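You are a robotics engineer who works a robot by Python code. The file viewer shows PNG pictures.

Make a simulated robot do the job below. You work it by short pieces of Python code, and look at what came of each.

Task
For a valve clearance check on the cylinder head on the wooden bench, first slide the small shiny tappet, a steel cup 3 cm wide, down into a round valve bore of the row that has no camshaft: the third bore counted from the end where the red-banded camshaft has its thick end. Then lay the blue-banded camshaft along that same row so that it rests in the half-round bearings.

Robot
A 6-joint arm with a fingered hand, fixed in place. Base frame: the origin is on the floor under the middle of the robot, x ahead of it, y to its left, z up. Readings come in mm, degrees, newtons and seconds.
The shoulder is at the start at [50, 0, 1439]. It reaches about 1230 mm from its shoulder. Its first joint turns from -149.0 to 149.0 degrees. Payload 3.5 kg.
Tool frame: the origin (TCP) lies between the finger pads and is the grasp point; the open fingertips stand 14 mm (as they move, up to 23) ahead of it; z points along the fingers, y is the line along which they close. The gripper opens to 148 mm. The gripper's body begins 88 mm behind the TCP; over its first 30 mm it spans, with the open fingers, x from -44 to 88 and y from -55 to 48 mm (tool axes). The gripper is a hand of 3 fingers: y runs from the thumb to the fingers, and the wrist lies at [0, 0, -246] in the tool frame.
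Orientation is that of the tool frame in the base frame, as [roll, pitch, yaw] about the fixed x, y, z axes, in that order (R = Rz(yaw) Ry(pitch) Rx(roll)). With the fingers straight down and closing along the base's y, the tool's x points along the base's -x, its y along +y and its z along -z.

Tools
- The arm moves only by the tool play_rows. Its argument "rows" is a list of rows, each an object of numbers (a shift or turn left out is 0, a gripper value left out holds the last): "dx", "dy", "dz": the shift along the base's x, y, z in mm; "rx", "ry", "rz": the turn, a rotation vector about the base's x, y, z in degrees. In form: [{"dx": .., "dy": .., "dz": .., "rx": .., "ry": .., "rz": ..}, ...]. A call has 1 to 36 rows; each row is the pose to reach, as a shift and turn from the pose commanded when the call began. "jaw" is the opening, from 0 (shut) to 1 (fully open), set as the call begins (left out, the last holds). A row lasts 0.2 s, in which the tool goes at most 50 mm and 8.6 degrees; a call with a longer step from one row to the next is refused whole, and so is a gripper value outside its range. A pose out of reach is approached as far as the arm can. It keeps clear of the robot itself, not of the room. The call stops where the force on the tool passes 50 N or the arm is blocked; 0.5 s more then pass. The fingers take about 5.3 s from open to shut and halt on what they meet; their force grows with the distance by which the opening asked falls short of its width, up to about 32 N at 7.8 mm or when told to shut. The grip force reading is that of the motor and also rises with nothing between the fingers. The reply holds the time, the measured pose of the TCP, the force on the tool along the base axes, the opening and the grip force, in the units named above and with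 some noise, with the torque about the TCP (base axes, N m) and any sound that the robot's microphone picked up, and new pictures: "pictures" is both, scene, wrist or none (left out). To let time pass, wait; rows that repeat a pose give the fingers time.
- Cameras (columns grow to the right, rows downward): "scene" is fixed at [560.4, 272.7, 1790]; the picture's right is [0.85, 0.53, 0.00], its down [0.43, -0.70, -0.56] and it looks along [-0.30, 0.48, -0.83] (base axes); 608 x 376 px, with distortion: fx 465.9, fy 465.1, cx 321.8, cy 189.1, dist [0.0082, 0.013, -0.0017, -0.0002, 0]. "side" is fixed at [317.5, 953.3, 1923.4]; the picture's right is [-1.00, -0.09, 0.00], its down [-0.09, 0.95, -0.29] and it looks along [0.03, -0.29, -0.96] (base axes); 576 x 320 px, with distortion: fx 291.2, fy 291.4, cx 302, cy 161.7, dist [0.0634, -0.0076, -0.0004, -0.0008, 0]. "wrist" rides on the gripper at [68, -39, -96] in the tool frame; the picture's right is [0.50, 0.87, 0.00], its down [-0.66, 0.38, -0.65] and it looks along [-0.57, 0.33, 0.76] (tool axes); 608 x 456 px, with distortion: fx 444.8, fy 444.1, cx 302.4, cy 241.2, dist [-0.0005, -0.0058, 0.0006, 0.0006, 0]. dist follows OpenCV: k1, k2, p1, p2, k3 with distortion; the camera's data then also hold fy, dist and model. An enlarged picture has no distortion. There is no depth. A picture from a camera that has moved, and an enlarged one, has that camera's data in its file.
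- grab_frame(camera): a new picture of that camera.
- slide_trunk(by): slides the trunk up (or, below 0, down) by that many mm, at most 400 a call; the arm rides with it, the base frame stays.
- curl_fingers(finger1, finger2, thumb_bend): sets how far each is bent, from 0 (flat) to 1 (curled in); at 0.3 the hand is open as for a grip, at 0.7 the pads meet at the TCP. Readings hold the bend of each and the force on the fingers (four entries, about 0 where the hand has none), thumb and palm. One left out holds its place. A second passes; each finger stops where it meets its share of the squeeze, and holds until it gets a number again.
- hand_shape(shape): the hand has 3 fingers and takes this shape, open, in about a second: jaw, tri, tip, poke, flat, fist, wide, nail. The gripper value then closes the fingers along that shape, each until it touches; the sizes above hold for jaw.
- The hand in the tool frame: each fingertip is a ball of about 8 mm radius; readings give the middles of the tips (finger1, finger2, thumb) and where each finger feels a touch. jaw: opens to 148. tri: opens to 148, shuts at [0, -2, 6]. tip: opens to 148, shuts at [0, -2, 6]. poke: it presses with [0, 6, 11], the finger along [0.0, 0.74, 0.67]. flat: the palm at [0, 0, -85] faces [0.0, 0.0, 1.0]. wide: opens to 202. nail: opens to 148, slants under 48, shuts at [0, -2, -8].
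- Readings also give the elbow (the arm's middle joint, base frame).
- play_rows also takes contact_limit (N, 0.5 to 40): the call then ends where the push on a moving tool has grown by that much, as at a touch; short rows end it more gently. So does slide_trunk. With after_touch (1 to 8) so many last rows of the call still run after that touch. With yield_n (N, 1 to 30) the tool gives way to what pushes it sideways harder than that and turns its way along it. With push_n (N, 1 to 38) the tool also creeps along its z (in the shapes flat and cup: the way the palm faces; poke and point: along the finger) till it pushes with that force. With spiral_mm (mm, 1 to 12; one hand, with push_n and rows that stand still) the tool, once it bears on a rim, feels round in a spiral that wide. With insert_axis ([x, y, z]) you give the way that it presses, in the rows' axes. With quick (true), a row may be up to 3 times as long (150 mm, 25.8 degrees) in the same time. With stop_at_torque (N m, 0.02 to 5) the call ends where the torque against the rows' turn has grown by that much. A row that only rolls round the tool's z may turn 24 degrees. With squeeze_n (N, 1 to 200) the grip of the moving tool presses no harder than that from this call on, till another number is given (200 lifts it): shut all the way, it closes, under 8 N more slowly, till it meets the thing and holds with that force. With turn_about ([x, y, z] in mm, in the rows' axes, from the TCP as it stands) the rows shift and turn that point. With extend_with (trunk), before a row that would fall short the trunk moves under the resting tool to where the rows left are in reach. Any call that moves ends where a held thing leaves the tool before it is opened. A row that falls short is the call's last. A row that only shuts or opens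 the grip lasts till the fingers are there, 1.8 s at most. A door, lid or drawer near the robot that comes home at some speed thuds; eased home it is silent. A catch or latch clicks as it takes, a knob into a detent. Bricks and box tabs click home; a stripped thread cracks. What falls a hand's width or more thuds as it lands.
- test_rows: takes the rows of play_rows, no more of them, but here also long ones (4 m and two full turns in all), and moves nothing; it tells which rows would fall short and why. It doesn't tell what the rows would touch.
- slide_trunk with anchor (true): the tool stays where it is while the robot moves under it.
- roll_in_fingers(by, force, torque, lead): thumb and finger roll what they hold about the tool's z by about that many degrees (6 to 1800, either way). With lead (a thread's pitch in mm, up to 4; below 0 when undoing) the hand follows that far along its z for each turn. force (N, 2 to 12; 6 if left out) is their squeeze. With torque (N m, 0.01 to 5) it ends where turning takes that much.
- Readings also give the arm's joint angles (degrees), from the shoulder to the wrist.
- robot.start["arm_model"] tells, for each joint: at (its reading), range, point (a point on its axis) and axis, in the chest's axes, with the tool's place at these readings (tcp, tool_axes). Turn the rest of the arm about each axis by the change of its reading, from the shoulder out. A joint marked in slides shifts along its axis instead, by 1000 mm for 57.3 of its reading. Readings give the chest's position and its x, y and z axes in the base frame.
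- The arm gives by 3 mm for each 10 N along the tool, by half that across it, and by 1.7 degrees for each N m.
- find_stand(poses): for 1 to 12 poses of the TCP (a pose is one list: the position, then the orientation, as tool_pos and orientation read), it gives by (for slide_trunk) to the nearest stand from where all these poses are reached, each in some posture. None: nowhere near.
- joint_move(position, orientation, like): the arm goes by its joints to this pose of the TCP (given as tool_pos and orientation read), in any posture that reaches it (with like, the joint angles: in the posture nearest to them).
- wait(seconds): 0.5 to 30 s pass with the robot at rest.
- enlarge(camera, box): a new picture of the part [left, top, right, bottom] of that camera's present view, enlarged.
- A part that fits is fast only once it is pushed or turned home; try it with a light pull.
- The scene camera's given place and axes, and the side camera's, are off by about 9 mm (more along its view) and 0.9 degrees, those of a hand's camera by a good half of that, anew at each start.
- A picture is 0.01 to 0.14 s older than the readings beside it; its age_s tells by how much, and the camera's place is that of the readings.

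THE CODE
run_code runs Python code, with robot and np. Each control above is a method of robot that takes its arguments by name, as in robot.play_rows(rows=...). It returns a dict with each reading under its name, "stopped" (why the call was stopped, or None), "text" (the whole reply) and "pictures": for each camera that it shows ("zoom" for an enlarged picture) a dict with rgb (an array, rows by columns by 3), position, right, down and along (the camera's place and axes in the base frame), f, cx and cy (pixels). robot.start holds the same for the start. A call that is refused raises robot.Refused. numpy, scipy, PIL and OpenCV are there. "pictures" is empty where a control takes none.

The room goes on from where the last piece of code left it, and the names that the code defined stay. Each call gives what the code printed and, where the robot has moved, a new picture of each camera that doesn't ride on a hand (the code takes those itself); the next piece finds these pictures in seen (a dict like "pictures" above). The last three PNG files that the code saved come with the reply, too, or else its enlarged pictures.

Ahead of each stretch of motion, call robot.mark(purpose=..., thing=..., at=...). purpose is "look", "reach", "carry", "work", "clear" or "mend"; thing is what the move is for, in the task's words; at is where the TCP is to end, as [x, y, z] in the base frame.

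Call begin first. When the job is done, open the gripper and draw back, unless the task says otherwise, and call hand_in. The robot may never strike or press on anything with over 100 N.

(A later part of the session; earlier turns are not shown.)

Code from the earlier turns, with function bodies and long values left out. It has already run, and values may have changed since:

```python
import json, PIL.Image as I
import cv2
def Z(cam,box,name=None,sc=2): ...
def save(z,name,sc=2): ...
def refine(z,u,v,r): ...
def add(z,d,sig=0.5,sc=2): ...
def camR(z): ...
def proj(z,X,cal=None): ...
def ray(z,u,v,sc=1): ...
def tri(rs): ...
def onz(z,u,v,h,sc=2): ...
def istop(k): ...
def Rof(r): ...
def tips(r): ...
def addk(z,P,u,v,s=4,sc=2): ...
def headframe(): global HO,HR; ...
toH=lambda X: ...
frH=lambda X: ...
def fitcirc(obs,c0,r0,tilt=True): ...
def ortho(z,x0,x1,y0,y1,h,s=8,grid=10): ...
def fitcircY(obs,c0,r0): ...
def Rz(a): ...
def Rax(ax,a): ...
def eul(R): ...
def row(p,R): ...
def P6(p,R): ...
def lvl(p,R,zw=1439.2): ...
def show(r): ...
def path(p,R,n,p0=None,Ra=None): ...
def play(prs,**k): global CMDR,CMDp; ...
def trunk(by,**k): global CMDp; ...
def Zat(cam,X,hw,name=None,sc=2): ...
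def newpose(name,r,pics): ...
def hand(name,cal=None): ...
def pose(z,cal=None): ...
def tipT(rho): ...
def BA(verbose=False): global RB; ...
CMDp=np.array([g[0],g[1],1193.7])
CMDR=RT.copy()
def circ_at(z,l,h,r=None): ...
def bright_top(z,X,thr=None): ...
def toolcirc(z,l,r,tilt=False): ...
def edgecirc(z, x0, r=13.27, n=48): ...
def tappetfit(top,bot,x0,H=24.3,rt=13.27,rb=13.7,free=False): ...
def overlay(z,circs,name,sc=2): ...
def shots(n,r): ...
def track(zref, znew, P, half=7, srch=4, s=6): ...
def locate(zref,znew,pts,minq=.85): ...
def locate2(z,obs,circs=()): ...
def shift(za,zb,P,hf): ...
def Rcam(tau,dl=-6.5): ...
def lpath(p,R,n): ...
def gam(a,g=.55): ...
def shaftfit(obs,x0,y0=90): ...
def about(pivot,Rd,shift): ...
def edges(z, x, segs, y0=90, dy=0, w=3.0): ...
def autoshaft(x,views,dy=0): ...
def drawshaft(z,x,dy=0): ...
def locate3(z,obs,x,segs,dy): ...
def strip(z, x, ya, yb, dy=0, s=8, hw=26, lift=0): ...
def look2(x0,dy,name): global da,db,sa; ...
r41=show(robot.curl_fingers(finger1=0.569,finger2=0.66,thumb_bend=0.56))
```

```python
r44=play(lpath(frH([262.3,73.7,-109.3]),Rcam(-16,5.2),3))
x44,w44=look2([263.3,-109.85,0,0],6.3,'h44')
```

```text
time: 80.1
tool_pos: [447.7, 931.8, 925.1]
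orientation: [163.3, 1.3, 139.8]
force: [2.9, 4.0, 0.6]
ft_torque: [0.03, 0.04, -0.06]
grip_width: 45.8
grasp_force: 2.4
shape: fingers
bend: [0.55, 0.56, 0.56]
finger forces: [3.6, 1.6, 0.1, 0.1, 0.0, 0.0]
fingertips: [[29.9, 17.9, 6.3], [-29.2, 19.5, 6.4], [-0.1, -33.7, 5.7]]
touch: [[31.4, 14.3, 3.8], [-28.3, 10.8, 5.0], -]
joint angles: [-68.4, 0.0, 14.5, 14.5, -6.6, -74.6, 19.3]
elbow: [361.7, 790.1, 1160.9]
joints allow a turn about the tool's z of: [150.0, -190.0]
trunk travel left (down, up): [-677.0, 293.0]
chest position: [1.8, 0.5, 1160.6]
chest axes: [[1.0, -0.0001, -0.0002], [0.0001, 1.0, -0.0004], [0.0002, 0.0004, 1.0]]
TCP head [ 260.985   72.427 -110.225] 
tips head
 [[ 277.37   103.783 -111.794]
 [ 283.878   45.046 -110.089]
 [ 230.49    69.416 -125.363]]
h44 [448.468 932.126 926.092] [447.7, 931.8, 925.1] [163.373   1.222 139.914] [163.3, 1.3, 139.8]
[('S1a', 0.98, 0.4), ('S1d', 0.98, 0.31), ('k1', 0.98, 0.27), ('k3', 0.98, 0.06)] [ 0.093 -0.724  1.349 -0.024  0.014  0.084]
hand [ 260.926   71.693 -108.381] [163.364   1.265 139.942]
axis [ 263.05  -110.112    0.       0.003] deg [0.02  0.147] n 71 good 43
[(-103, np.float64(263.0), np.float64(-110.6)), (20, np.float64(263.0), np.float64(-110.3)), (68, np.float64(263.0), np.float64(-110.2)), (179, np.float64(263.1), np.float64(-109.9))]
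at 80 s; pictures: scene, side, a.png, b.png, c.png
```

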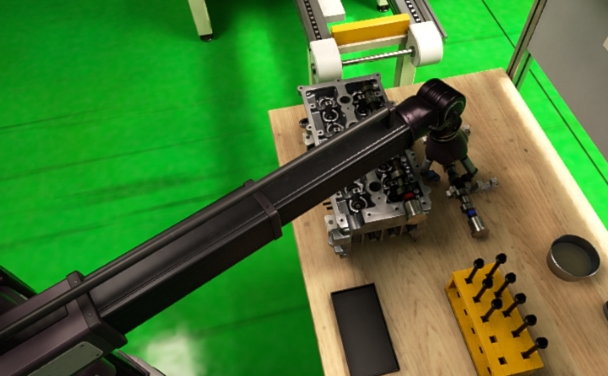

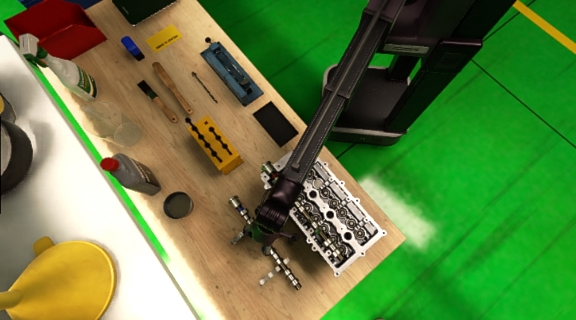

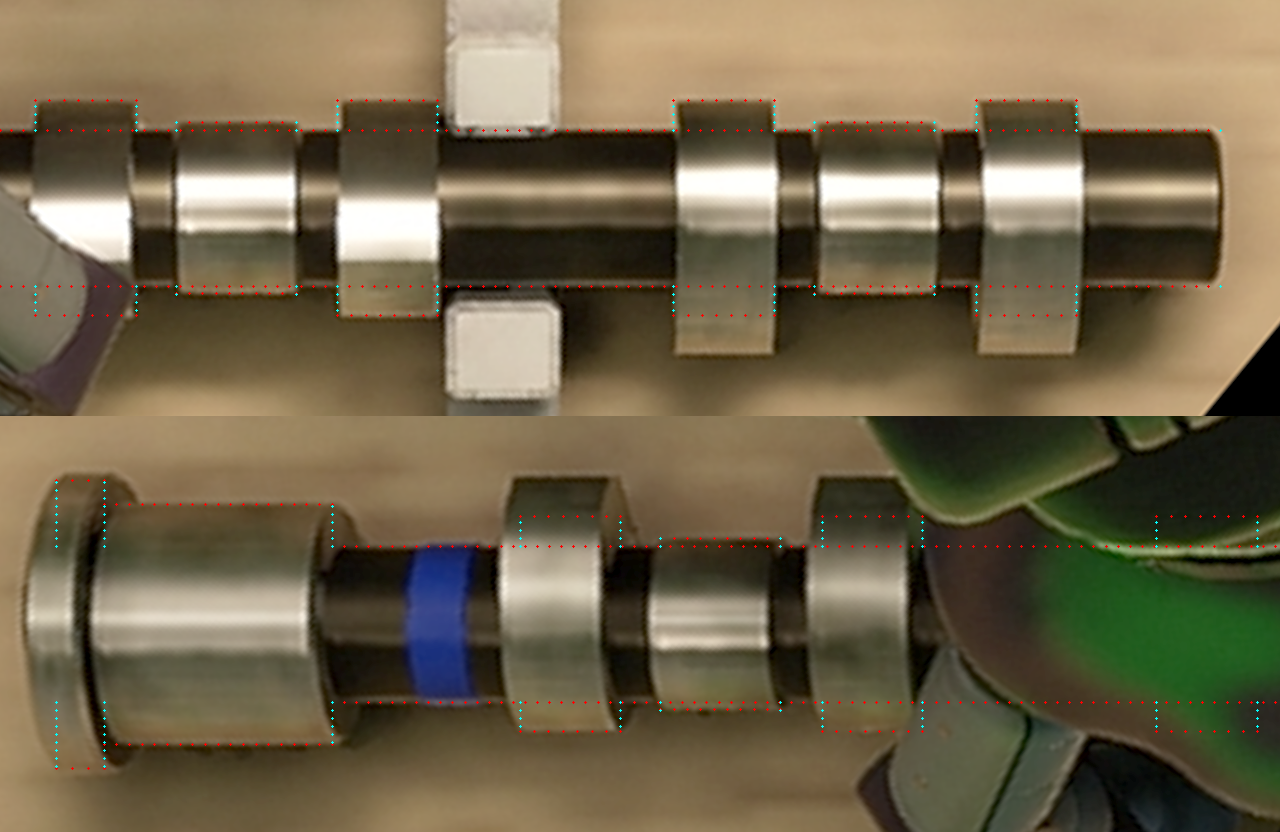

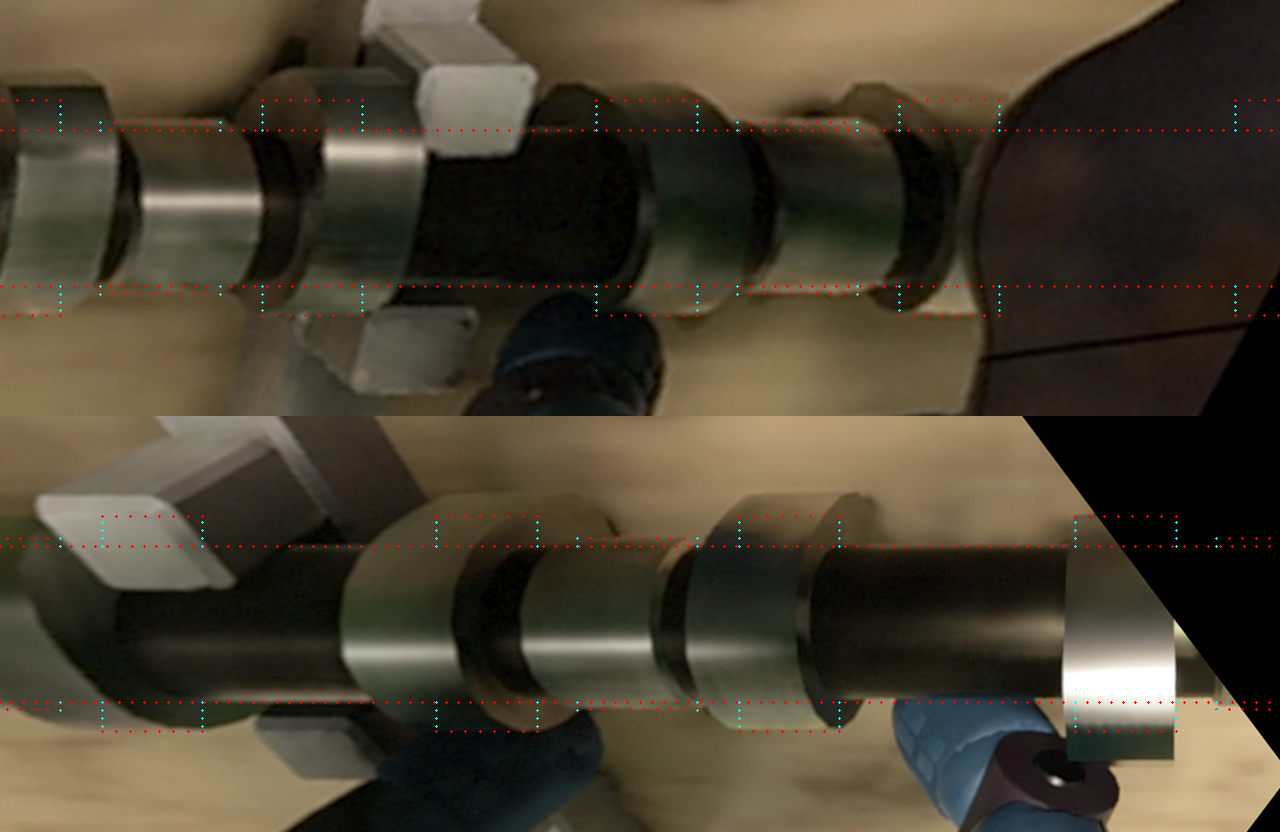

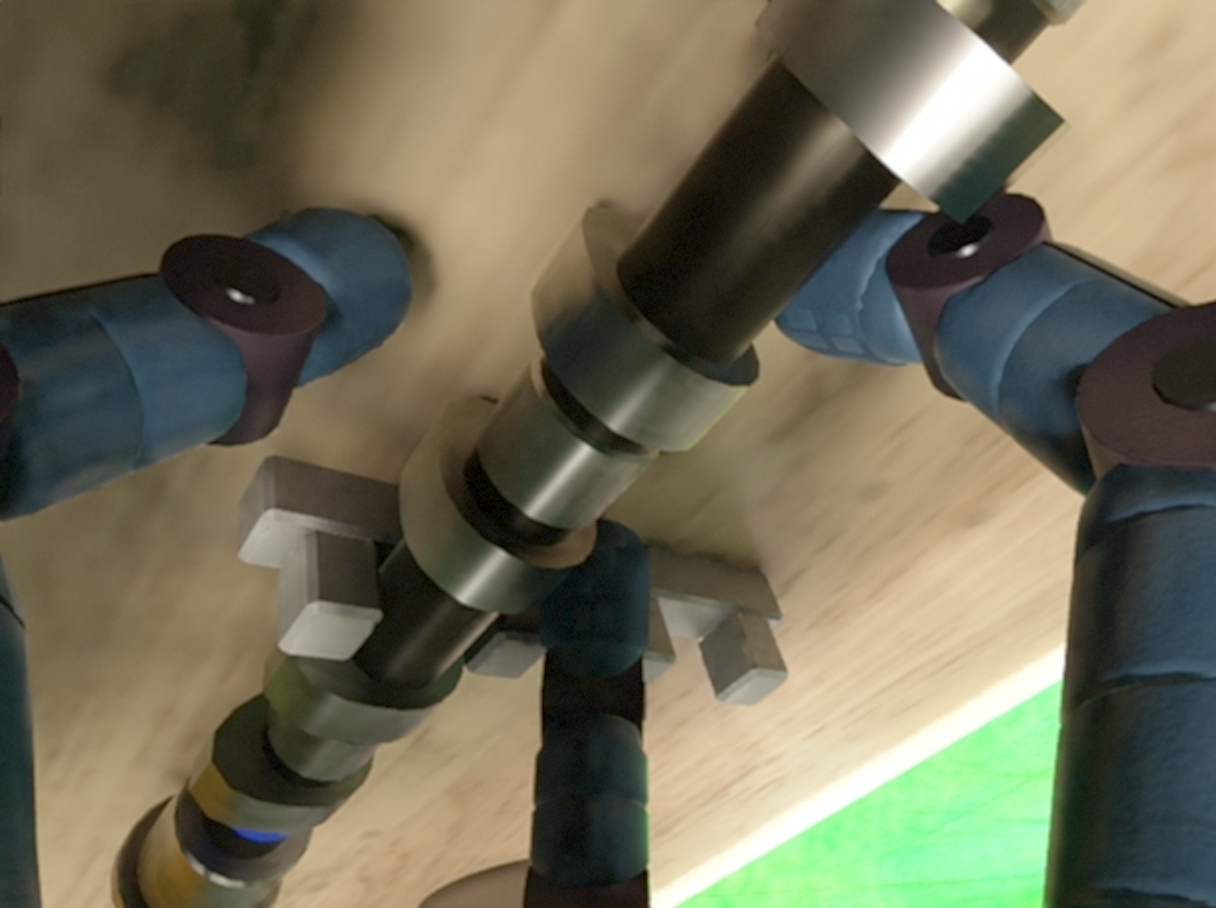

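```python
def overlay(z,x,dy,balls,g=.5):
    im=gam(cv2.resize(z['rgb'],None,fx=2,fy=2,interpolation=cv2.INTER_CUBIC),g).copy();cam=toH(pose(z)[0]);a=np.array([x[2],1,x[3]])
    def dot(P,c):
        cv2.circle(im,tuple(int(round(t)) for t in proj(z,frH(P))*2+.5),1,c,-1)
    for y,r in [(34.7,13.4),(47.3,13.4),(72.4,13.4),(84.9,13.4),(114.4,13.4)]:
        c=np.array([x[0],90,x[1]])+a*(y+dy-90)
        for t in np.radians(np.arange(0,360,6)): dot(c+r*np.array([np.cos(t),0,np.sin(t)]),(255,0,0))
    for b in balls:
        d=b-cam;d/=np.linalg.norm(d);e1=np.cross(d,[0,1,0]);e1/=np.linalg.norm(e1);e2=np.cross(d,e1)
        dot(b,(255,255,0))
        for t in np.radians(np.arange(0,360,10)): dot(b+7.8*(np.cos(t)*e1+np.sin(t)*e2),(255,255,0))
    return im
def tipsH(r,name):
    p,R=hand(name); return toH(p+np.array(r['fingertips'])@R.T)
bl=tipsH(r44,'h44');print(bl)
z1=Z('scene',[435,160,480,188]); I.fromarray(overlay(z1,x44,6.3,bl)).save('a.png')
z2=Z('wrist',[190,190,350,310]); z2['hp']='h44'; I.fromarray(overlay(z2,x44,6.3,bl)).save('b.png')
z3=Zat('side',frH([275,55,-110]),22); I.fromarray(overlay(z3,x44,6.3,bl)).save('c.png')
```

```text
[[ 277.232  103.09  -109.953]
 [ 283.886   44.368 -108.285]
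 [ 230.421   68.615 -123.485]]
at 80 s; pictures: a.png, b.png, c.png
```

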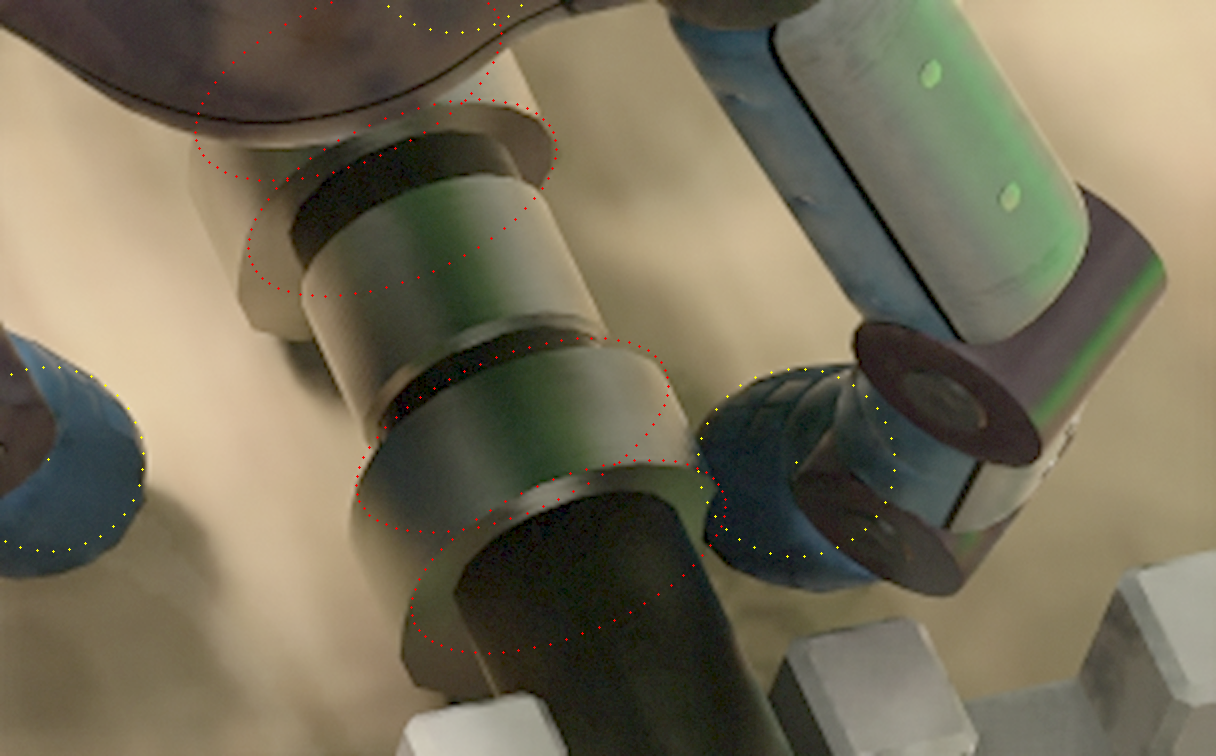

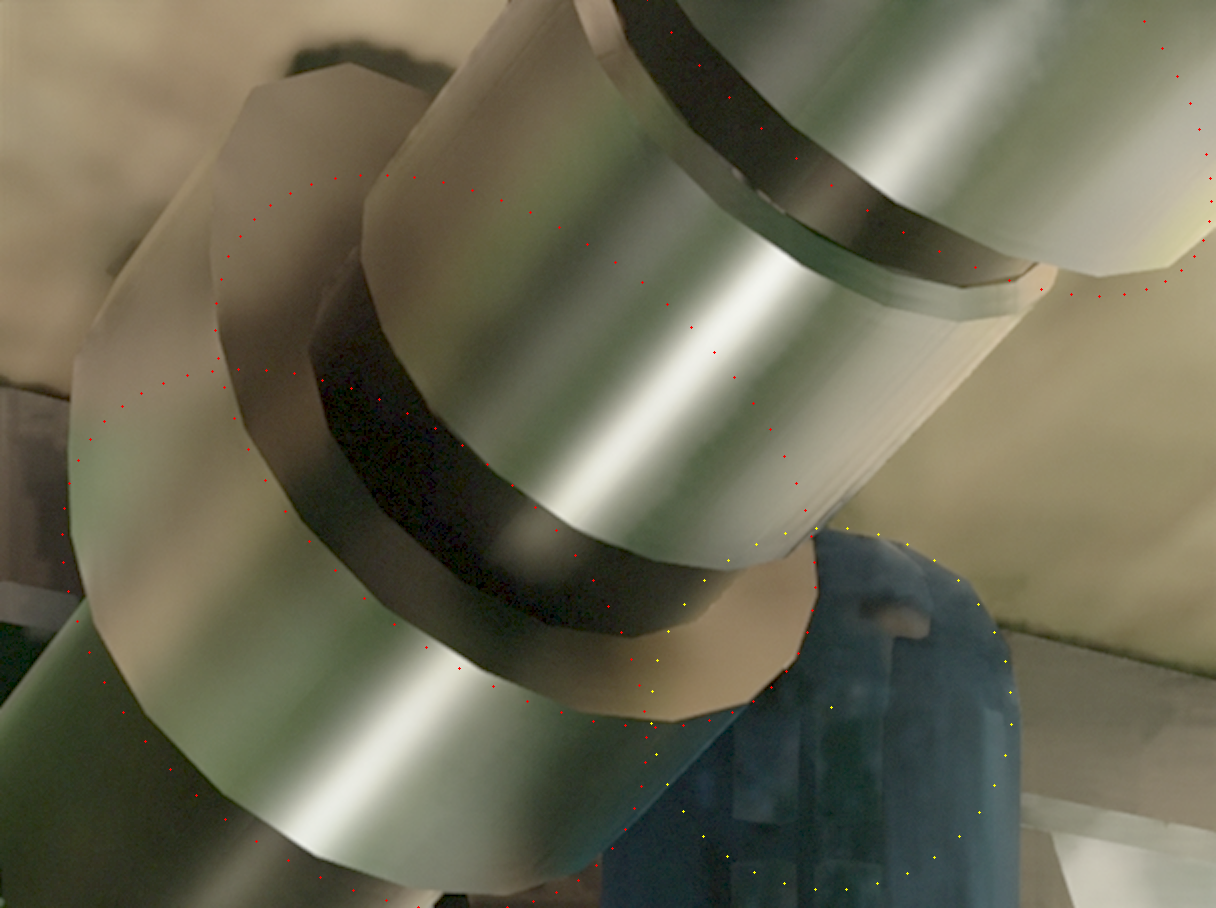

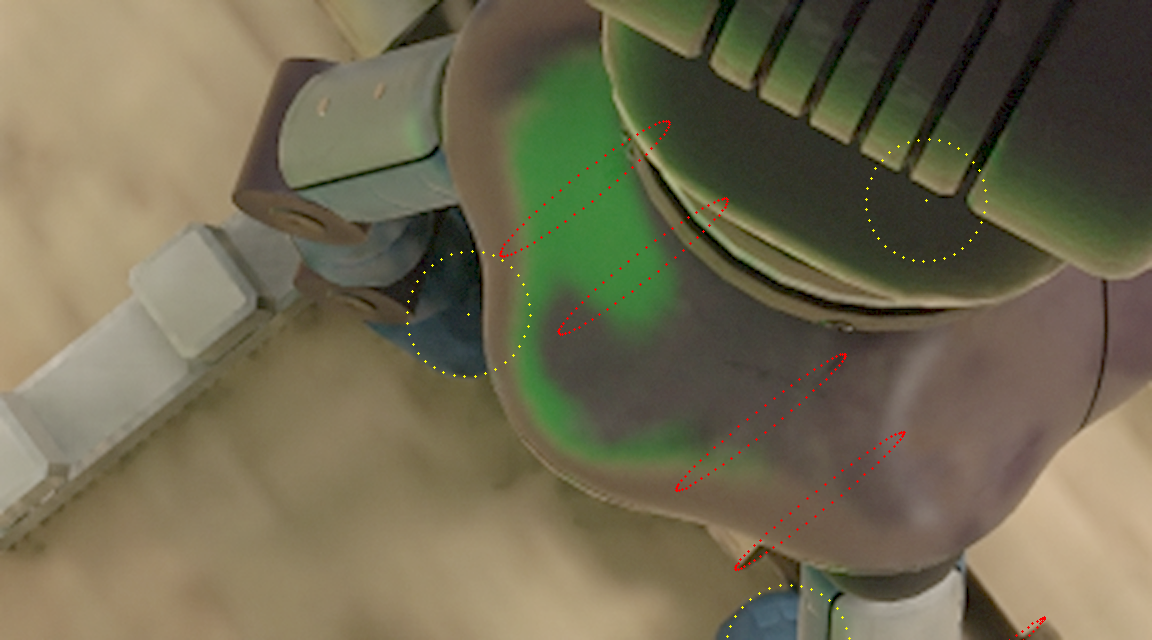

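```python
r45=show(robot.curl_fingers(finger1=0.569,finger2=0.578,thumb_bend=0.76))
x45,w45=look2([264.3,-109.85,0,0],6.3,'h45')
bl=tipsH(r45,'h45');print(bl,'F',np.array(r45['force'])@HR,'T',np.array(r45['ft_torque'])@HR)
z1=Z('scene',[435,160,480,188]); I.fromarray(overlay(z1,x45,6.3,bl)).save('b.png')
```

```text
time: 81.5
tool_pos: [448.1, 931.5, 924.0]
orientation: [163.6, 1.3, 139.9]
force: [2.0, -0.1, -0.5]
mean force: [4.49, 3.88, 1.58]
ft_torque: [0.02, 0.03, 0.01]
grip_width: 29.3
grasp_force: 9.5
shape: fingers
bend: [0.55, 0.56, 0.68]
finger forces: [4.3, 4.7, 0.1, 0.1, 10.0, 0.1]
fingertips: [[29.3, 20.7, 6.9], [-27.5, 19.0, 7.1], [-0.1, -12.4, 6.6]]
touch: [[31.6, 15.0, 3.7], [-27.5, 12.7, 6.2], [0.2, -7.6, 5.4]]
joint angles: [-68.4, 0.0, 14.5, 14.5, -6.6, -74.8, 19.3]
elbow: [363.8, 787.5, 1159.9]
trunk travel left (down, up): [-677.0, 293.0]
chest position: [1.9, 0.8, 1160.5]
chest axes: [[1.0, 0.0002, -0.0003], [-0.0002, 1.0, -0.0007], [0.0003, 0.0007, 1.0]]
TCP head [ 261.056   71.932 -111.325] 
tips head
 [[ 280.277  102.966 -112.765]
 [ 283.569   46.239 -112.148]
 [ 251.089   70.752 -121.153]]
h45 [448.374 930.525 926.067] [448.1, 931.5, 924.0] [163.501   1.239 139.886] [163.6, 1.3, 139.9]
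[('S1a', 0.97, 0.04), ('S1d', 0.95, 0.26), ('k3', 0.97, 0.26)] [-0.758 -0.769  1.147 -0.008 -0.006  0.015]
hand [ 259.729   71.483 -109.145] [163.553   1.279 139.909]
axis [ 263.105 -110.27     0.       0.002] deg [0.003 0.117] n 71 good 45
[(-103, np.float64(263.1), np.float64(-110.7)), (20, np.float64(263.1), np.float64(-110.4)), (68, np.float64(263.1), np.float64(-110.3)), (179, np.float64(263.1), np.float64(-110.1))]
[[ 278.945  102.52  -110.556]
 [ 282.247   45.793 -109.961]
 [ 249.769   70.305 -118.981]] F [ 1.344 -1.485 -0.5  ] T [0.035 0.007 0.01 ]
at 81 s; pictures: scene, side, a.png, c.png, b.png
```

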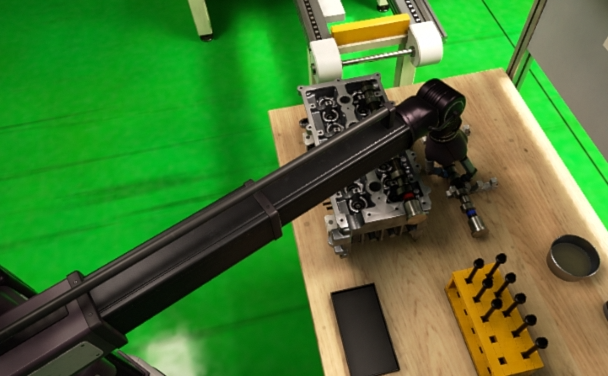

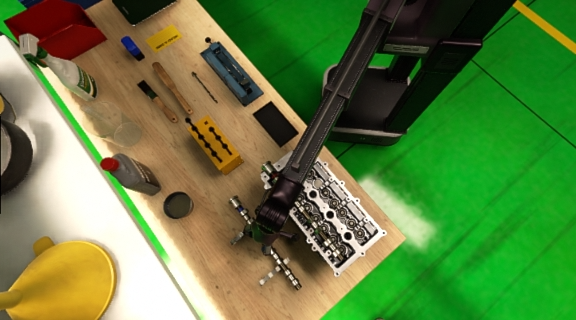

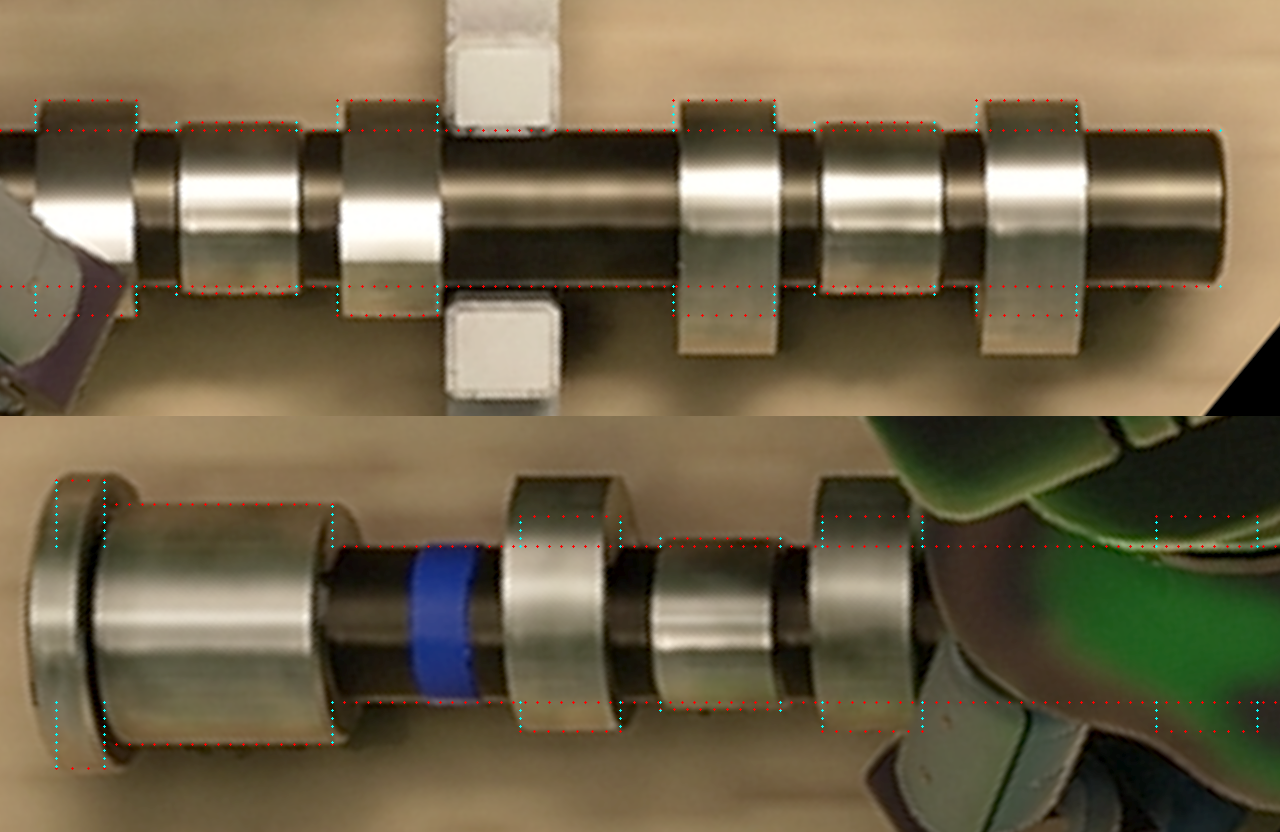

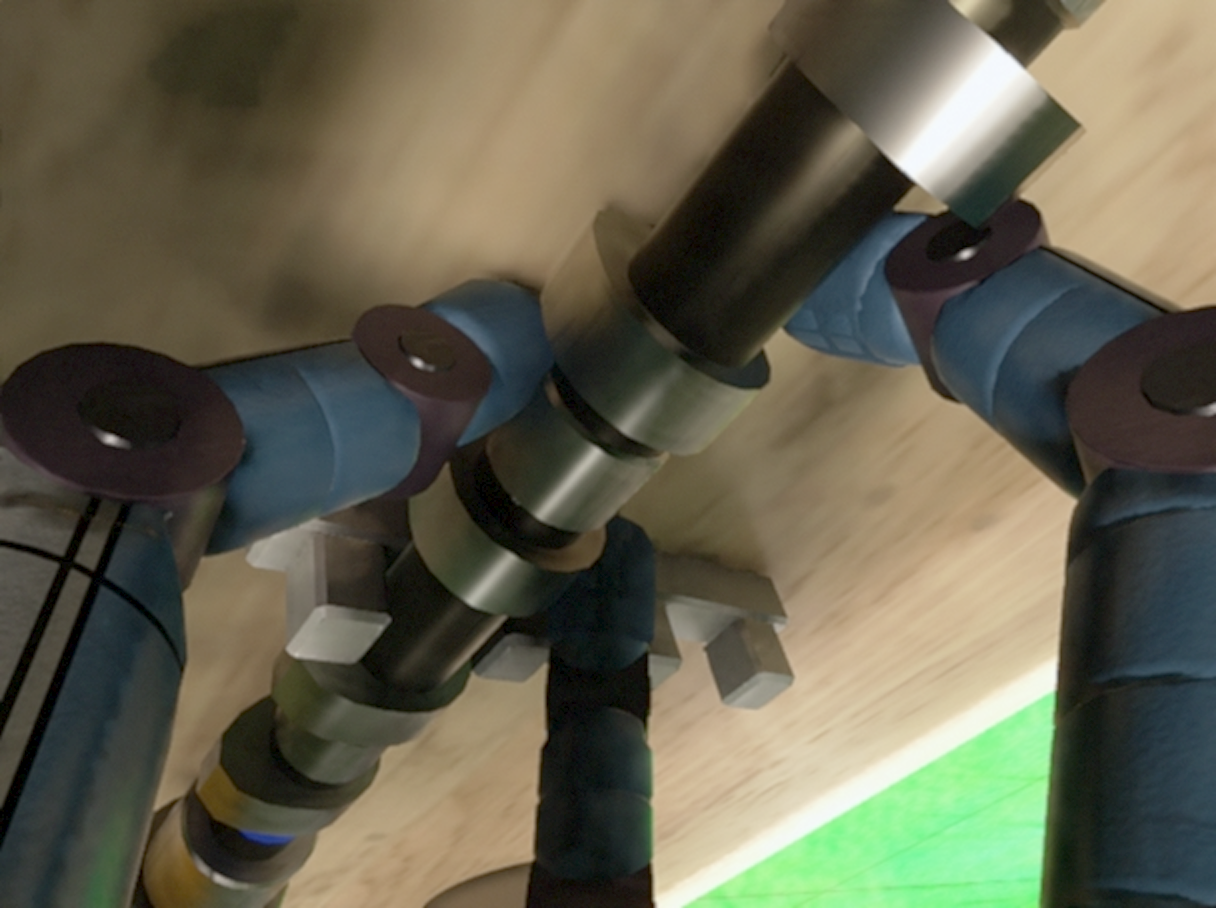

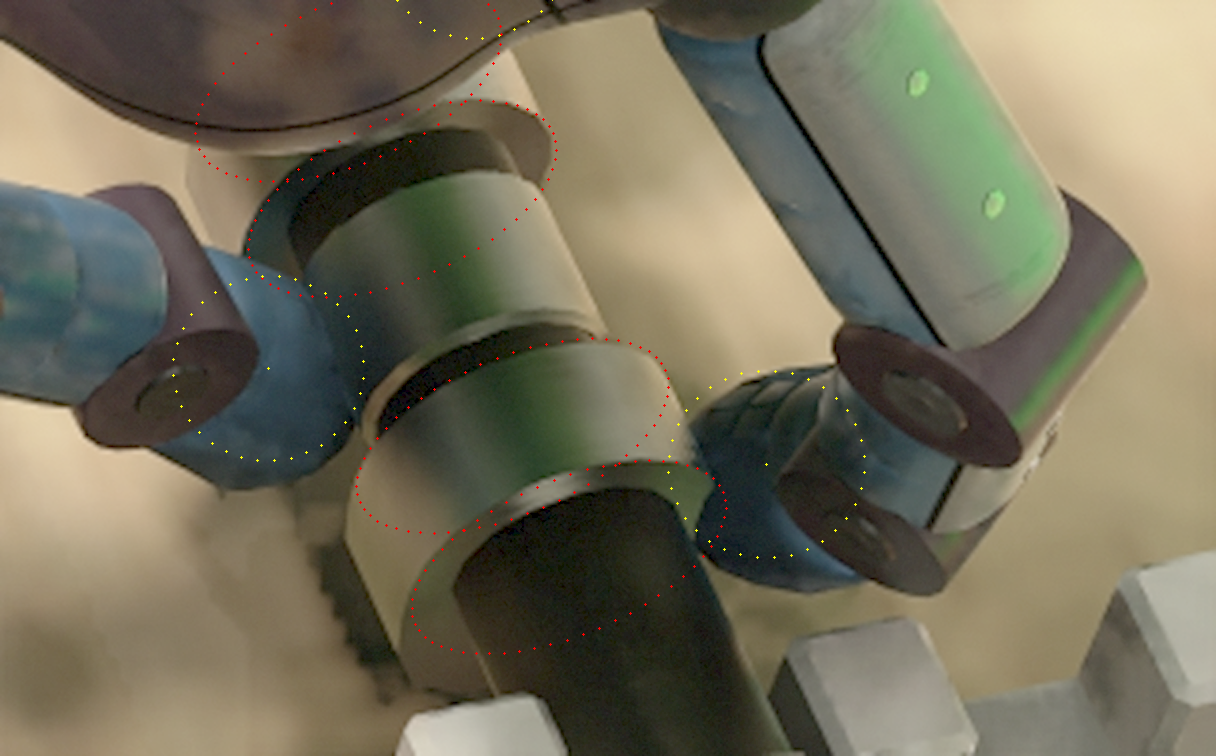

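```python
r46=play(lpath(frH(toH(CMDp)+[-2,0,0]),CMDR,3))
x46,w46=look2([264.3,-109.85,0,0],6.6,'h46')
def info(r,n):
    bl=tipsH(r,n);print(bl,'F',np.array(r['force'])@HR,'T',np.array(r['ft_torque'])@HR);return bl
bl=info(r46,'h46')
z1=Z('scene',[435,160,480,188]); I.fromarray(overlay(z1,x46,6.6,bl)).save('b.png')
```

```text
time: 82.3
tool_pos: [448.4, 930.5, 925.0]
orientation: [163.4, 1.2, 139.8]
force: [5.4, 4.6, 0.7]
ft_torque: [0.01, 0.07, -0.04]
grip_width: 28.4
grasp_force: 13.9
shape: fingers
bend: [0.55, 0.56, 0.68]
finger forces: [8.8, 8.3, 0.1, 0.1, 11.7, 0.0]
fingertips: [[29.8, 17.6, 7.2], [-28.0, 18.1, 6.2], [0.0, -12.6, 6.6]]
touch: [[31.3, 14.4, 3.6], [-27.6, 13.1, 4.8], [-0.4, -7.4, 6.1]]
joint angles: [-68.4, 0.0, 14.5, 14.5, -6.5, -74.7, 19.3]
elbow: [364.6, 788.4, 1158.8]
joints allow a turn about the tool's z of: [150.0, -190.0]
trunk travel left (down, up): [-677.0, 293.0]
chest position: [2.1, 0.9, 1160.6]
chest axes: [[1.0, -0.0003, -0.0005], [0.0003, 1.0, -0.0008], [0.0005, 0.0008, 1.0]]
TCP head [ 260.561   71.013 -110.325] 
tips head
 [[ 276.924  102.249 -112.821]
 [ 281.959   44.704 -110.509]
 [ 250.425   69.952 -120.248]]
h46 [448.992 930.129 925.472] [448.4, 930.5, 925.0] [163.456   1.201 139.658] [163.4, 1.2, 139.8]
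[('S1a', 0.98, 0.12), ('S1d', 0.97, 0.49), ('k3', 0.97, 0.11)] [-0.676  0.8    0.998 -0.052  0.033  0.085]
hand [ 260.727   71.716 -109.091] [163.489   1.209 139.816]
axis [ 263.035 -110.096    0.001    0.   ] deg [0.033 0.012] n 71 good 46
[(-103, np.float64(262.9), np.float64(-110.1)), (20, np.float64(263.0), np.float64(-110.1)), (68, np.float64(263.0), np.float64(-110.1)), (179, np.float64(263.1), np.float64(-110.1))]
[[ 277.078  102.955 -111.62 ]
 [ 282.131   45.412 -109.3  ]
 [ 250.576   70.649 -118.998]] F [ 7.071 -0.565  0.7  ] T [ 0.057  0.042 -0.04 ]
at 82 s; pictures: scene, side, a.png, c.png, b.png
```

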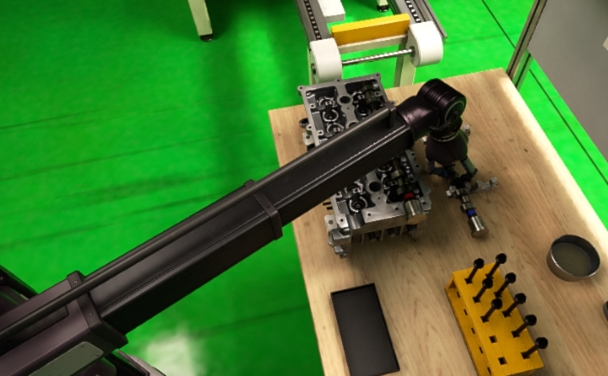

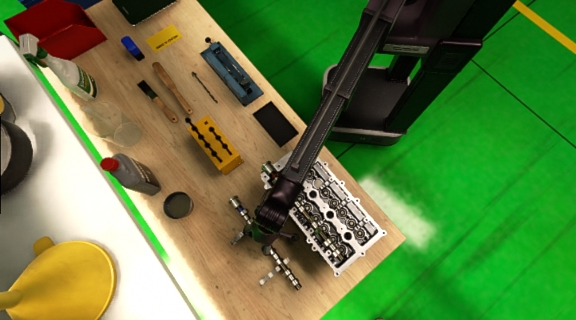

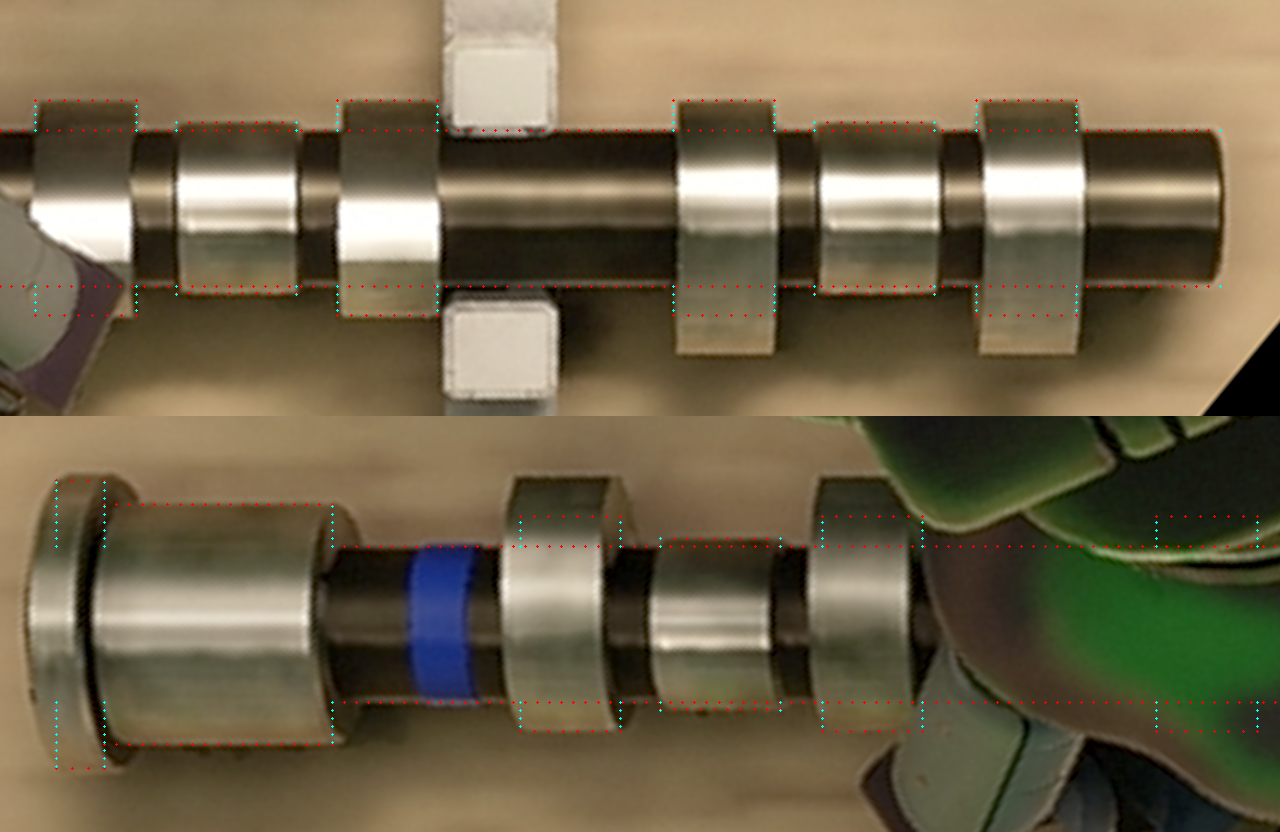

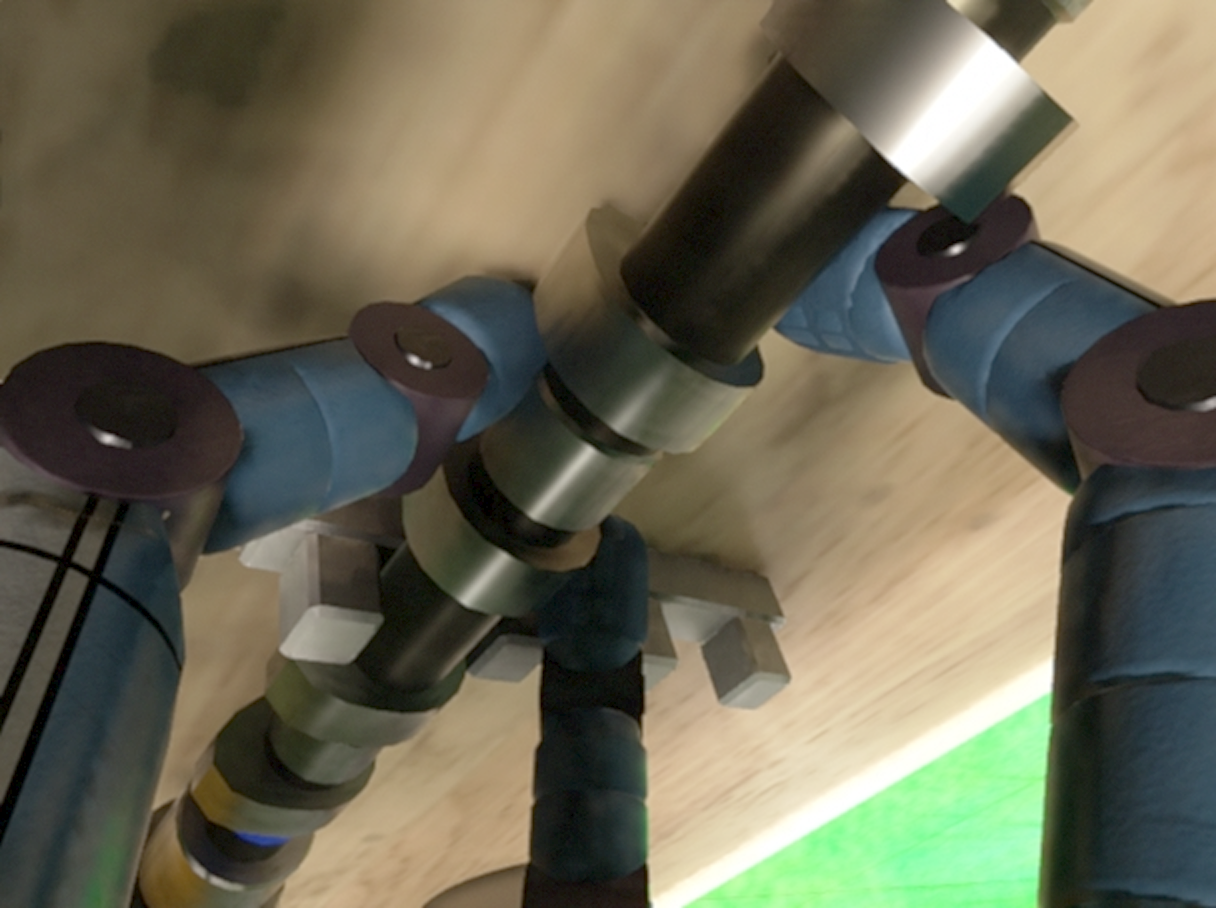

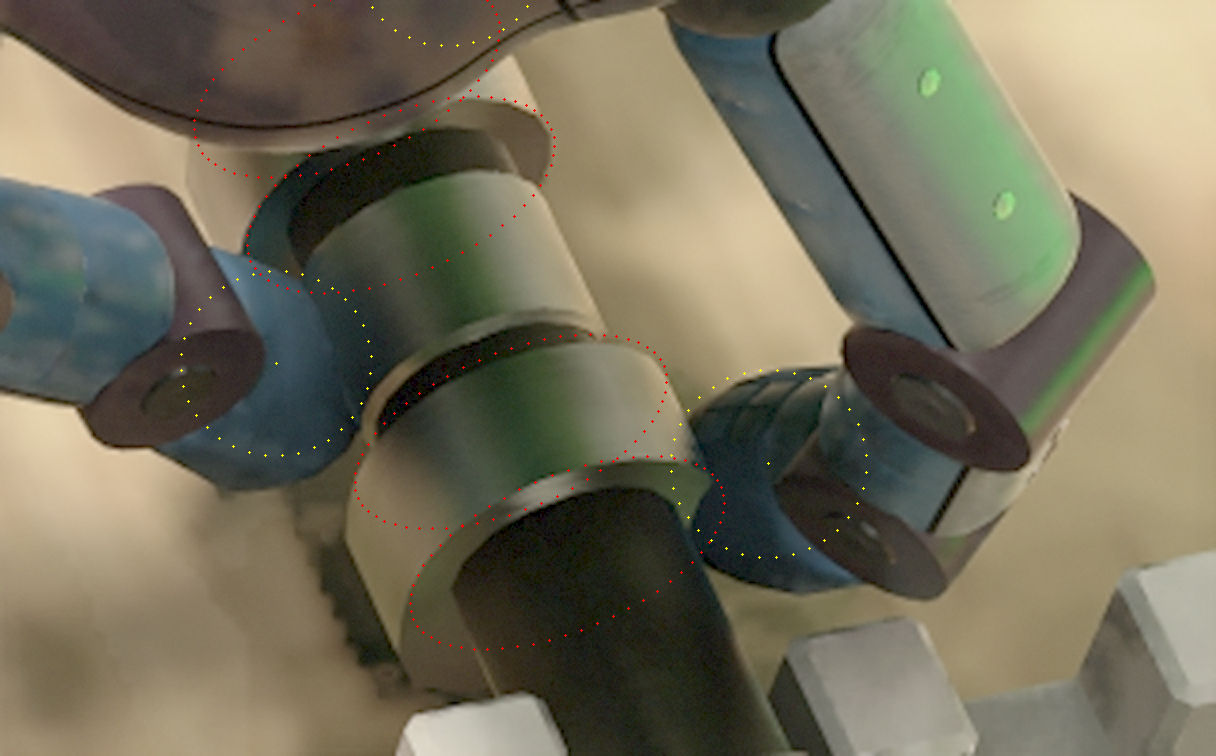

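```python
r47=play(lpath(frH(toH(CMDp)+[2.5,0,0]),CMDR,4))
x47,w47=look2([263.5,-109.85,0,0],6.6,'h47')
bl=info(r47,'h47')
z1=Z('scene',[435,160,480,188]); I.fromarray(overlay(z1,x47,6.6,bl)).save('b.png')
```

```text
time: 83.2
tool_pos: [448.3, 930.8, 924.7]
orientation: [163.6, 1.4, 139.8]
force: [2.8, 2.5, -0.5]
ft_torque: [-0.09, -0.02, -0.05]
grip_width: 28.4
grasp_force: 13.7
shape: fingers
bend: [0.55, 0.56, 0.68]
finger forces: [7.9, 7.5, 0.0, 0.0, 12.8, 0.0]
fingertips: [[29.6, 19.1, 5.1], [-28.0, 18.1, 6.2], [0.0, -12.6, 6.6]]
touch: [[31.7, 14.5, 2.7], [-26.6, 13.8, 4.6], [0.3, -8.4, 5.6]]
joint angles: [-68.4, 0.0, 14.6, 14.6, -6.7, -74.9, 19.3]
elbow: [358.9, 789.4, 1163.9]
joints allow a turn about the tool's z of: [150.0, -190.0]
trunk travel left (down, up): [-677.0, 293.0]
chest position: [2.1, 1.0, 1160.6]
chest axes: [[1.0, 0.0, -0.0005], [0.0, 1.0, -0.0009], [0.0005, 0.0009, 1.0]]
TCP head [ 260.703   71.296 -110.625] 
tips head
 [[ 277.914  102.452 -110.848]
 [ 282.098   44.985 -110.778]
 [ 250.535   70.198 -120.511]]
h47 [448.57  931.167 925.057] [448.3, 930.8, 924.7] [163.611   1.415 139.779] [163.6, 1.4, 139.8]
[('S1a', 0.98, 0.09), ('S1d', 0.98, 0.42), ('k3', 0.96, 0.08)] [-0.792  0.361  1.293 -0.034  0.022  0.05 ]
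hand [ 260.624   72.146 -109.154] [163.646   1.413 139.84 ]
axis [ 263.104 -110.155    0.       0.005] deg [0.026 0.276] n 71 good 41
[(-103, np.float64(263.0), np.float64(-111.1)), (20, np.float64(263.1), np.float64(-110.5)), (68, np.float64(263.1), np.float64(-110.3)), (179, np.float64(263.1), np.float64(-109.7))]
[[ 277.813  103.314 -109.4  ]
 [ 282.037   45.849 -109.316]
 [ 250.449   71.038 -119.031]] F [ 3.748 -0.212 -0.5  ] T [-0.078  0.049 -0.05 ]
at 83 s; pictures: scene, side, a.png, c.png, b.png
```

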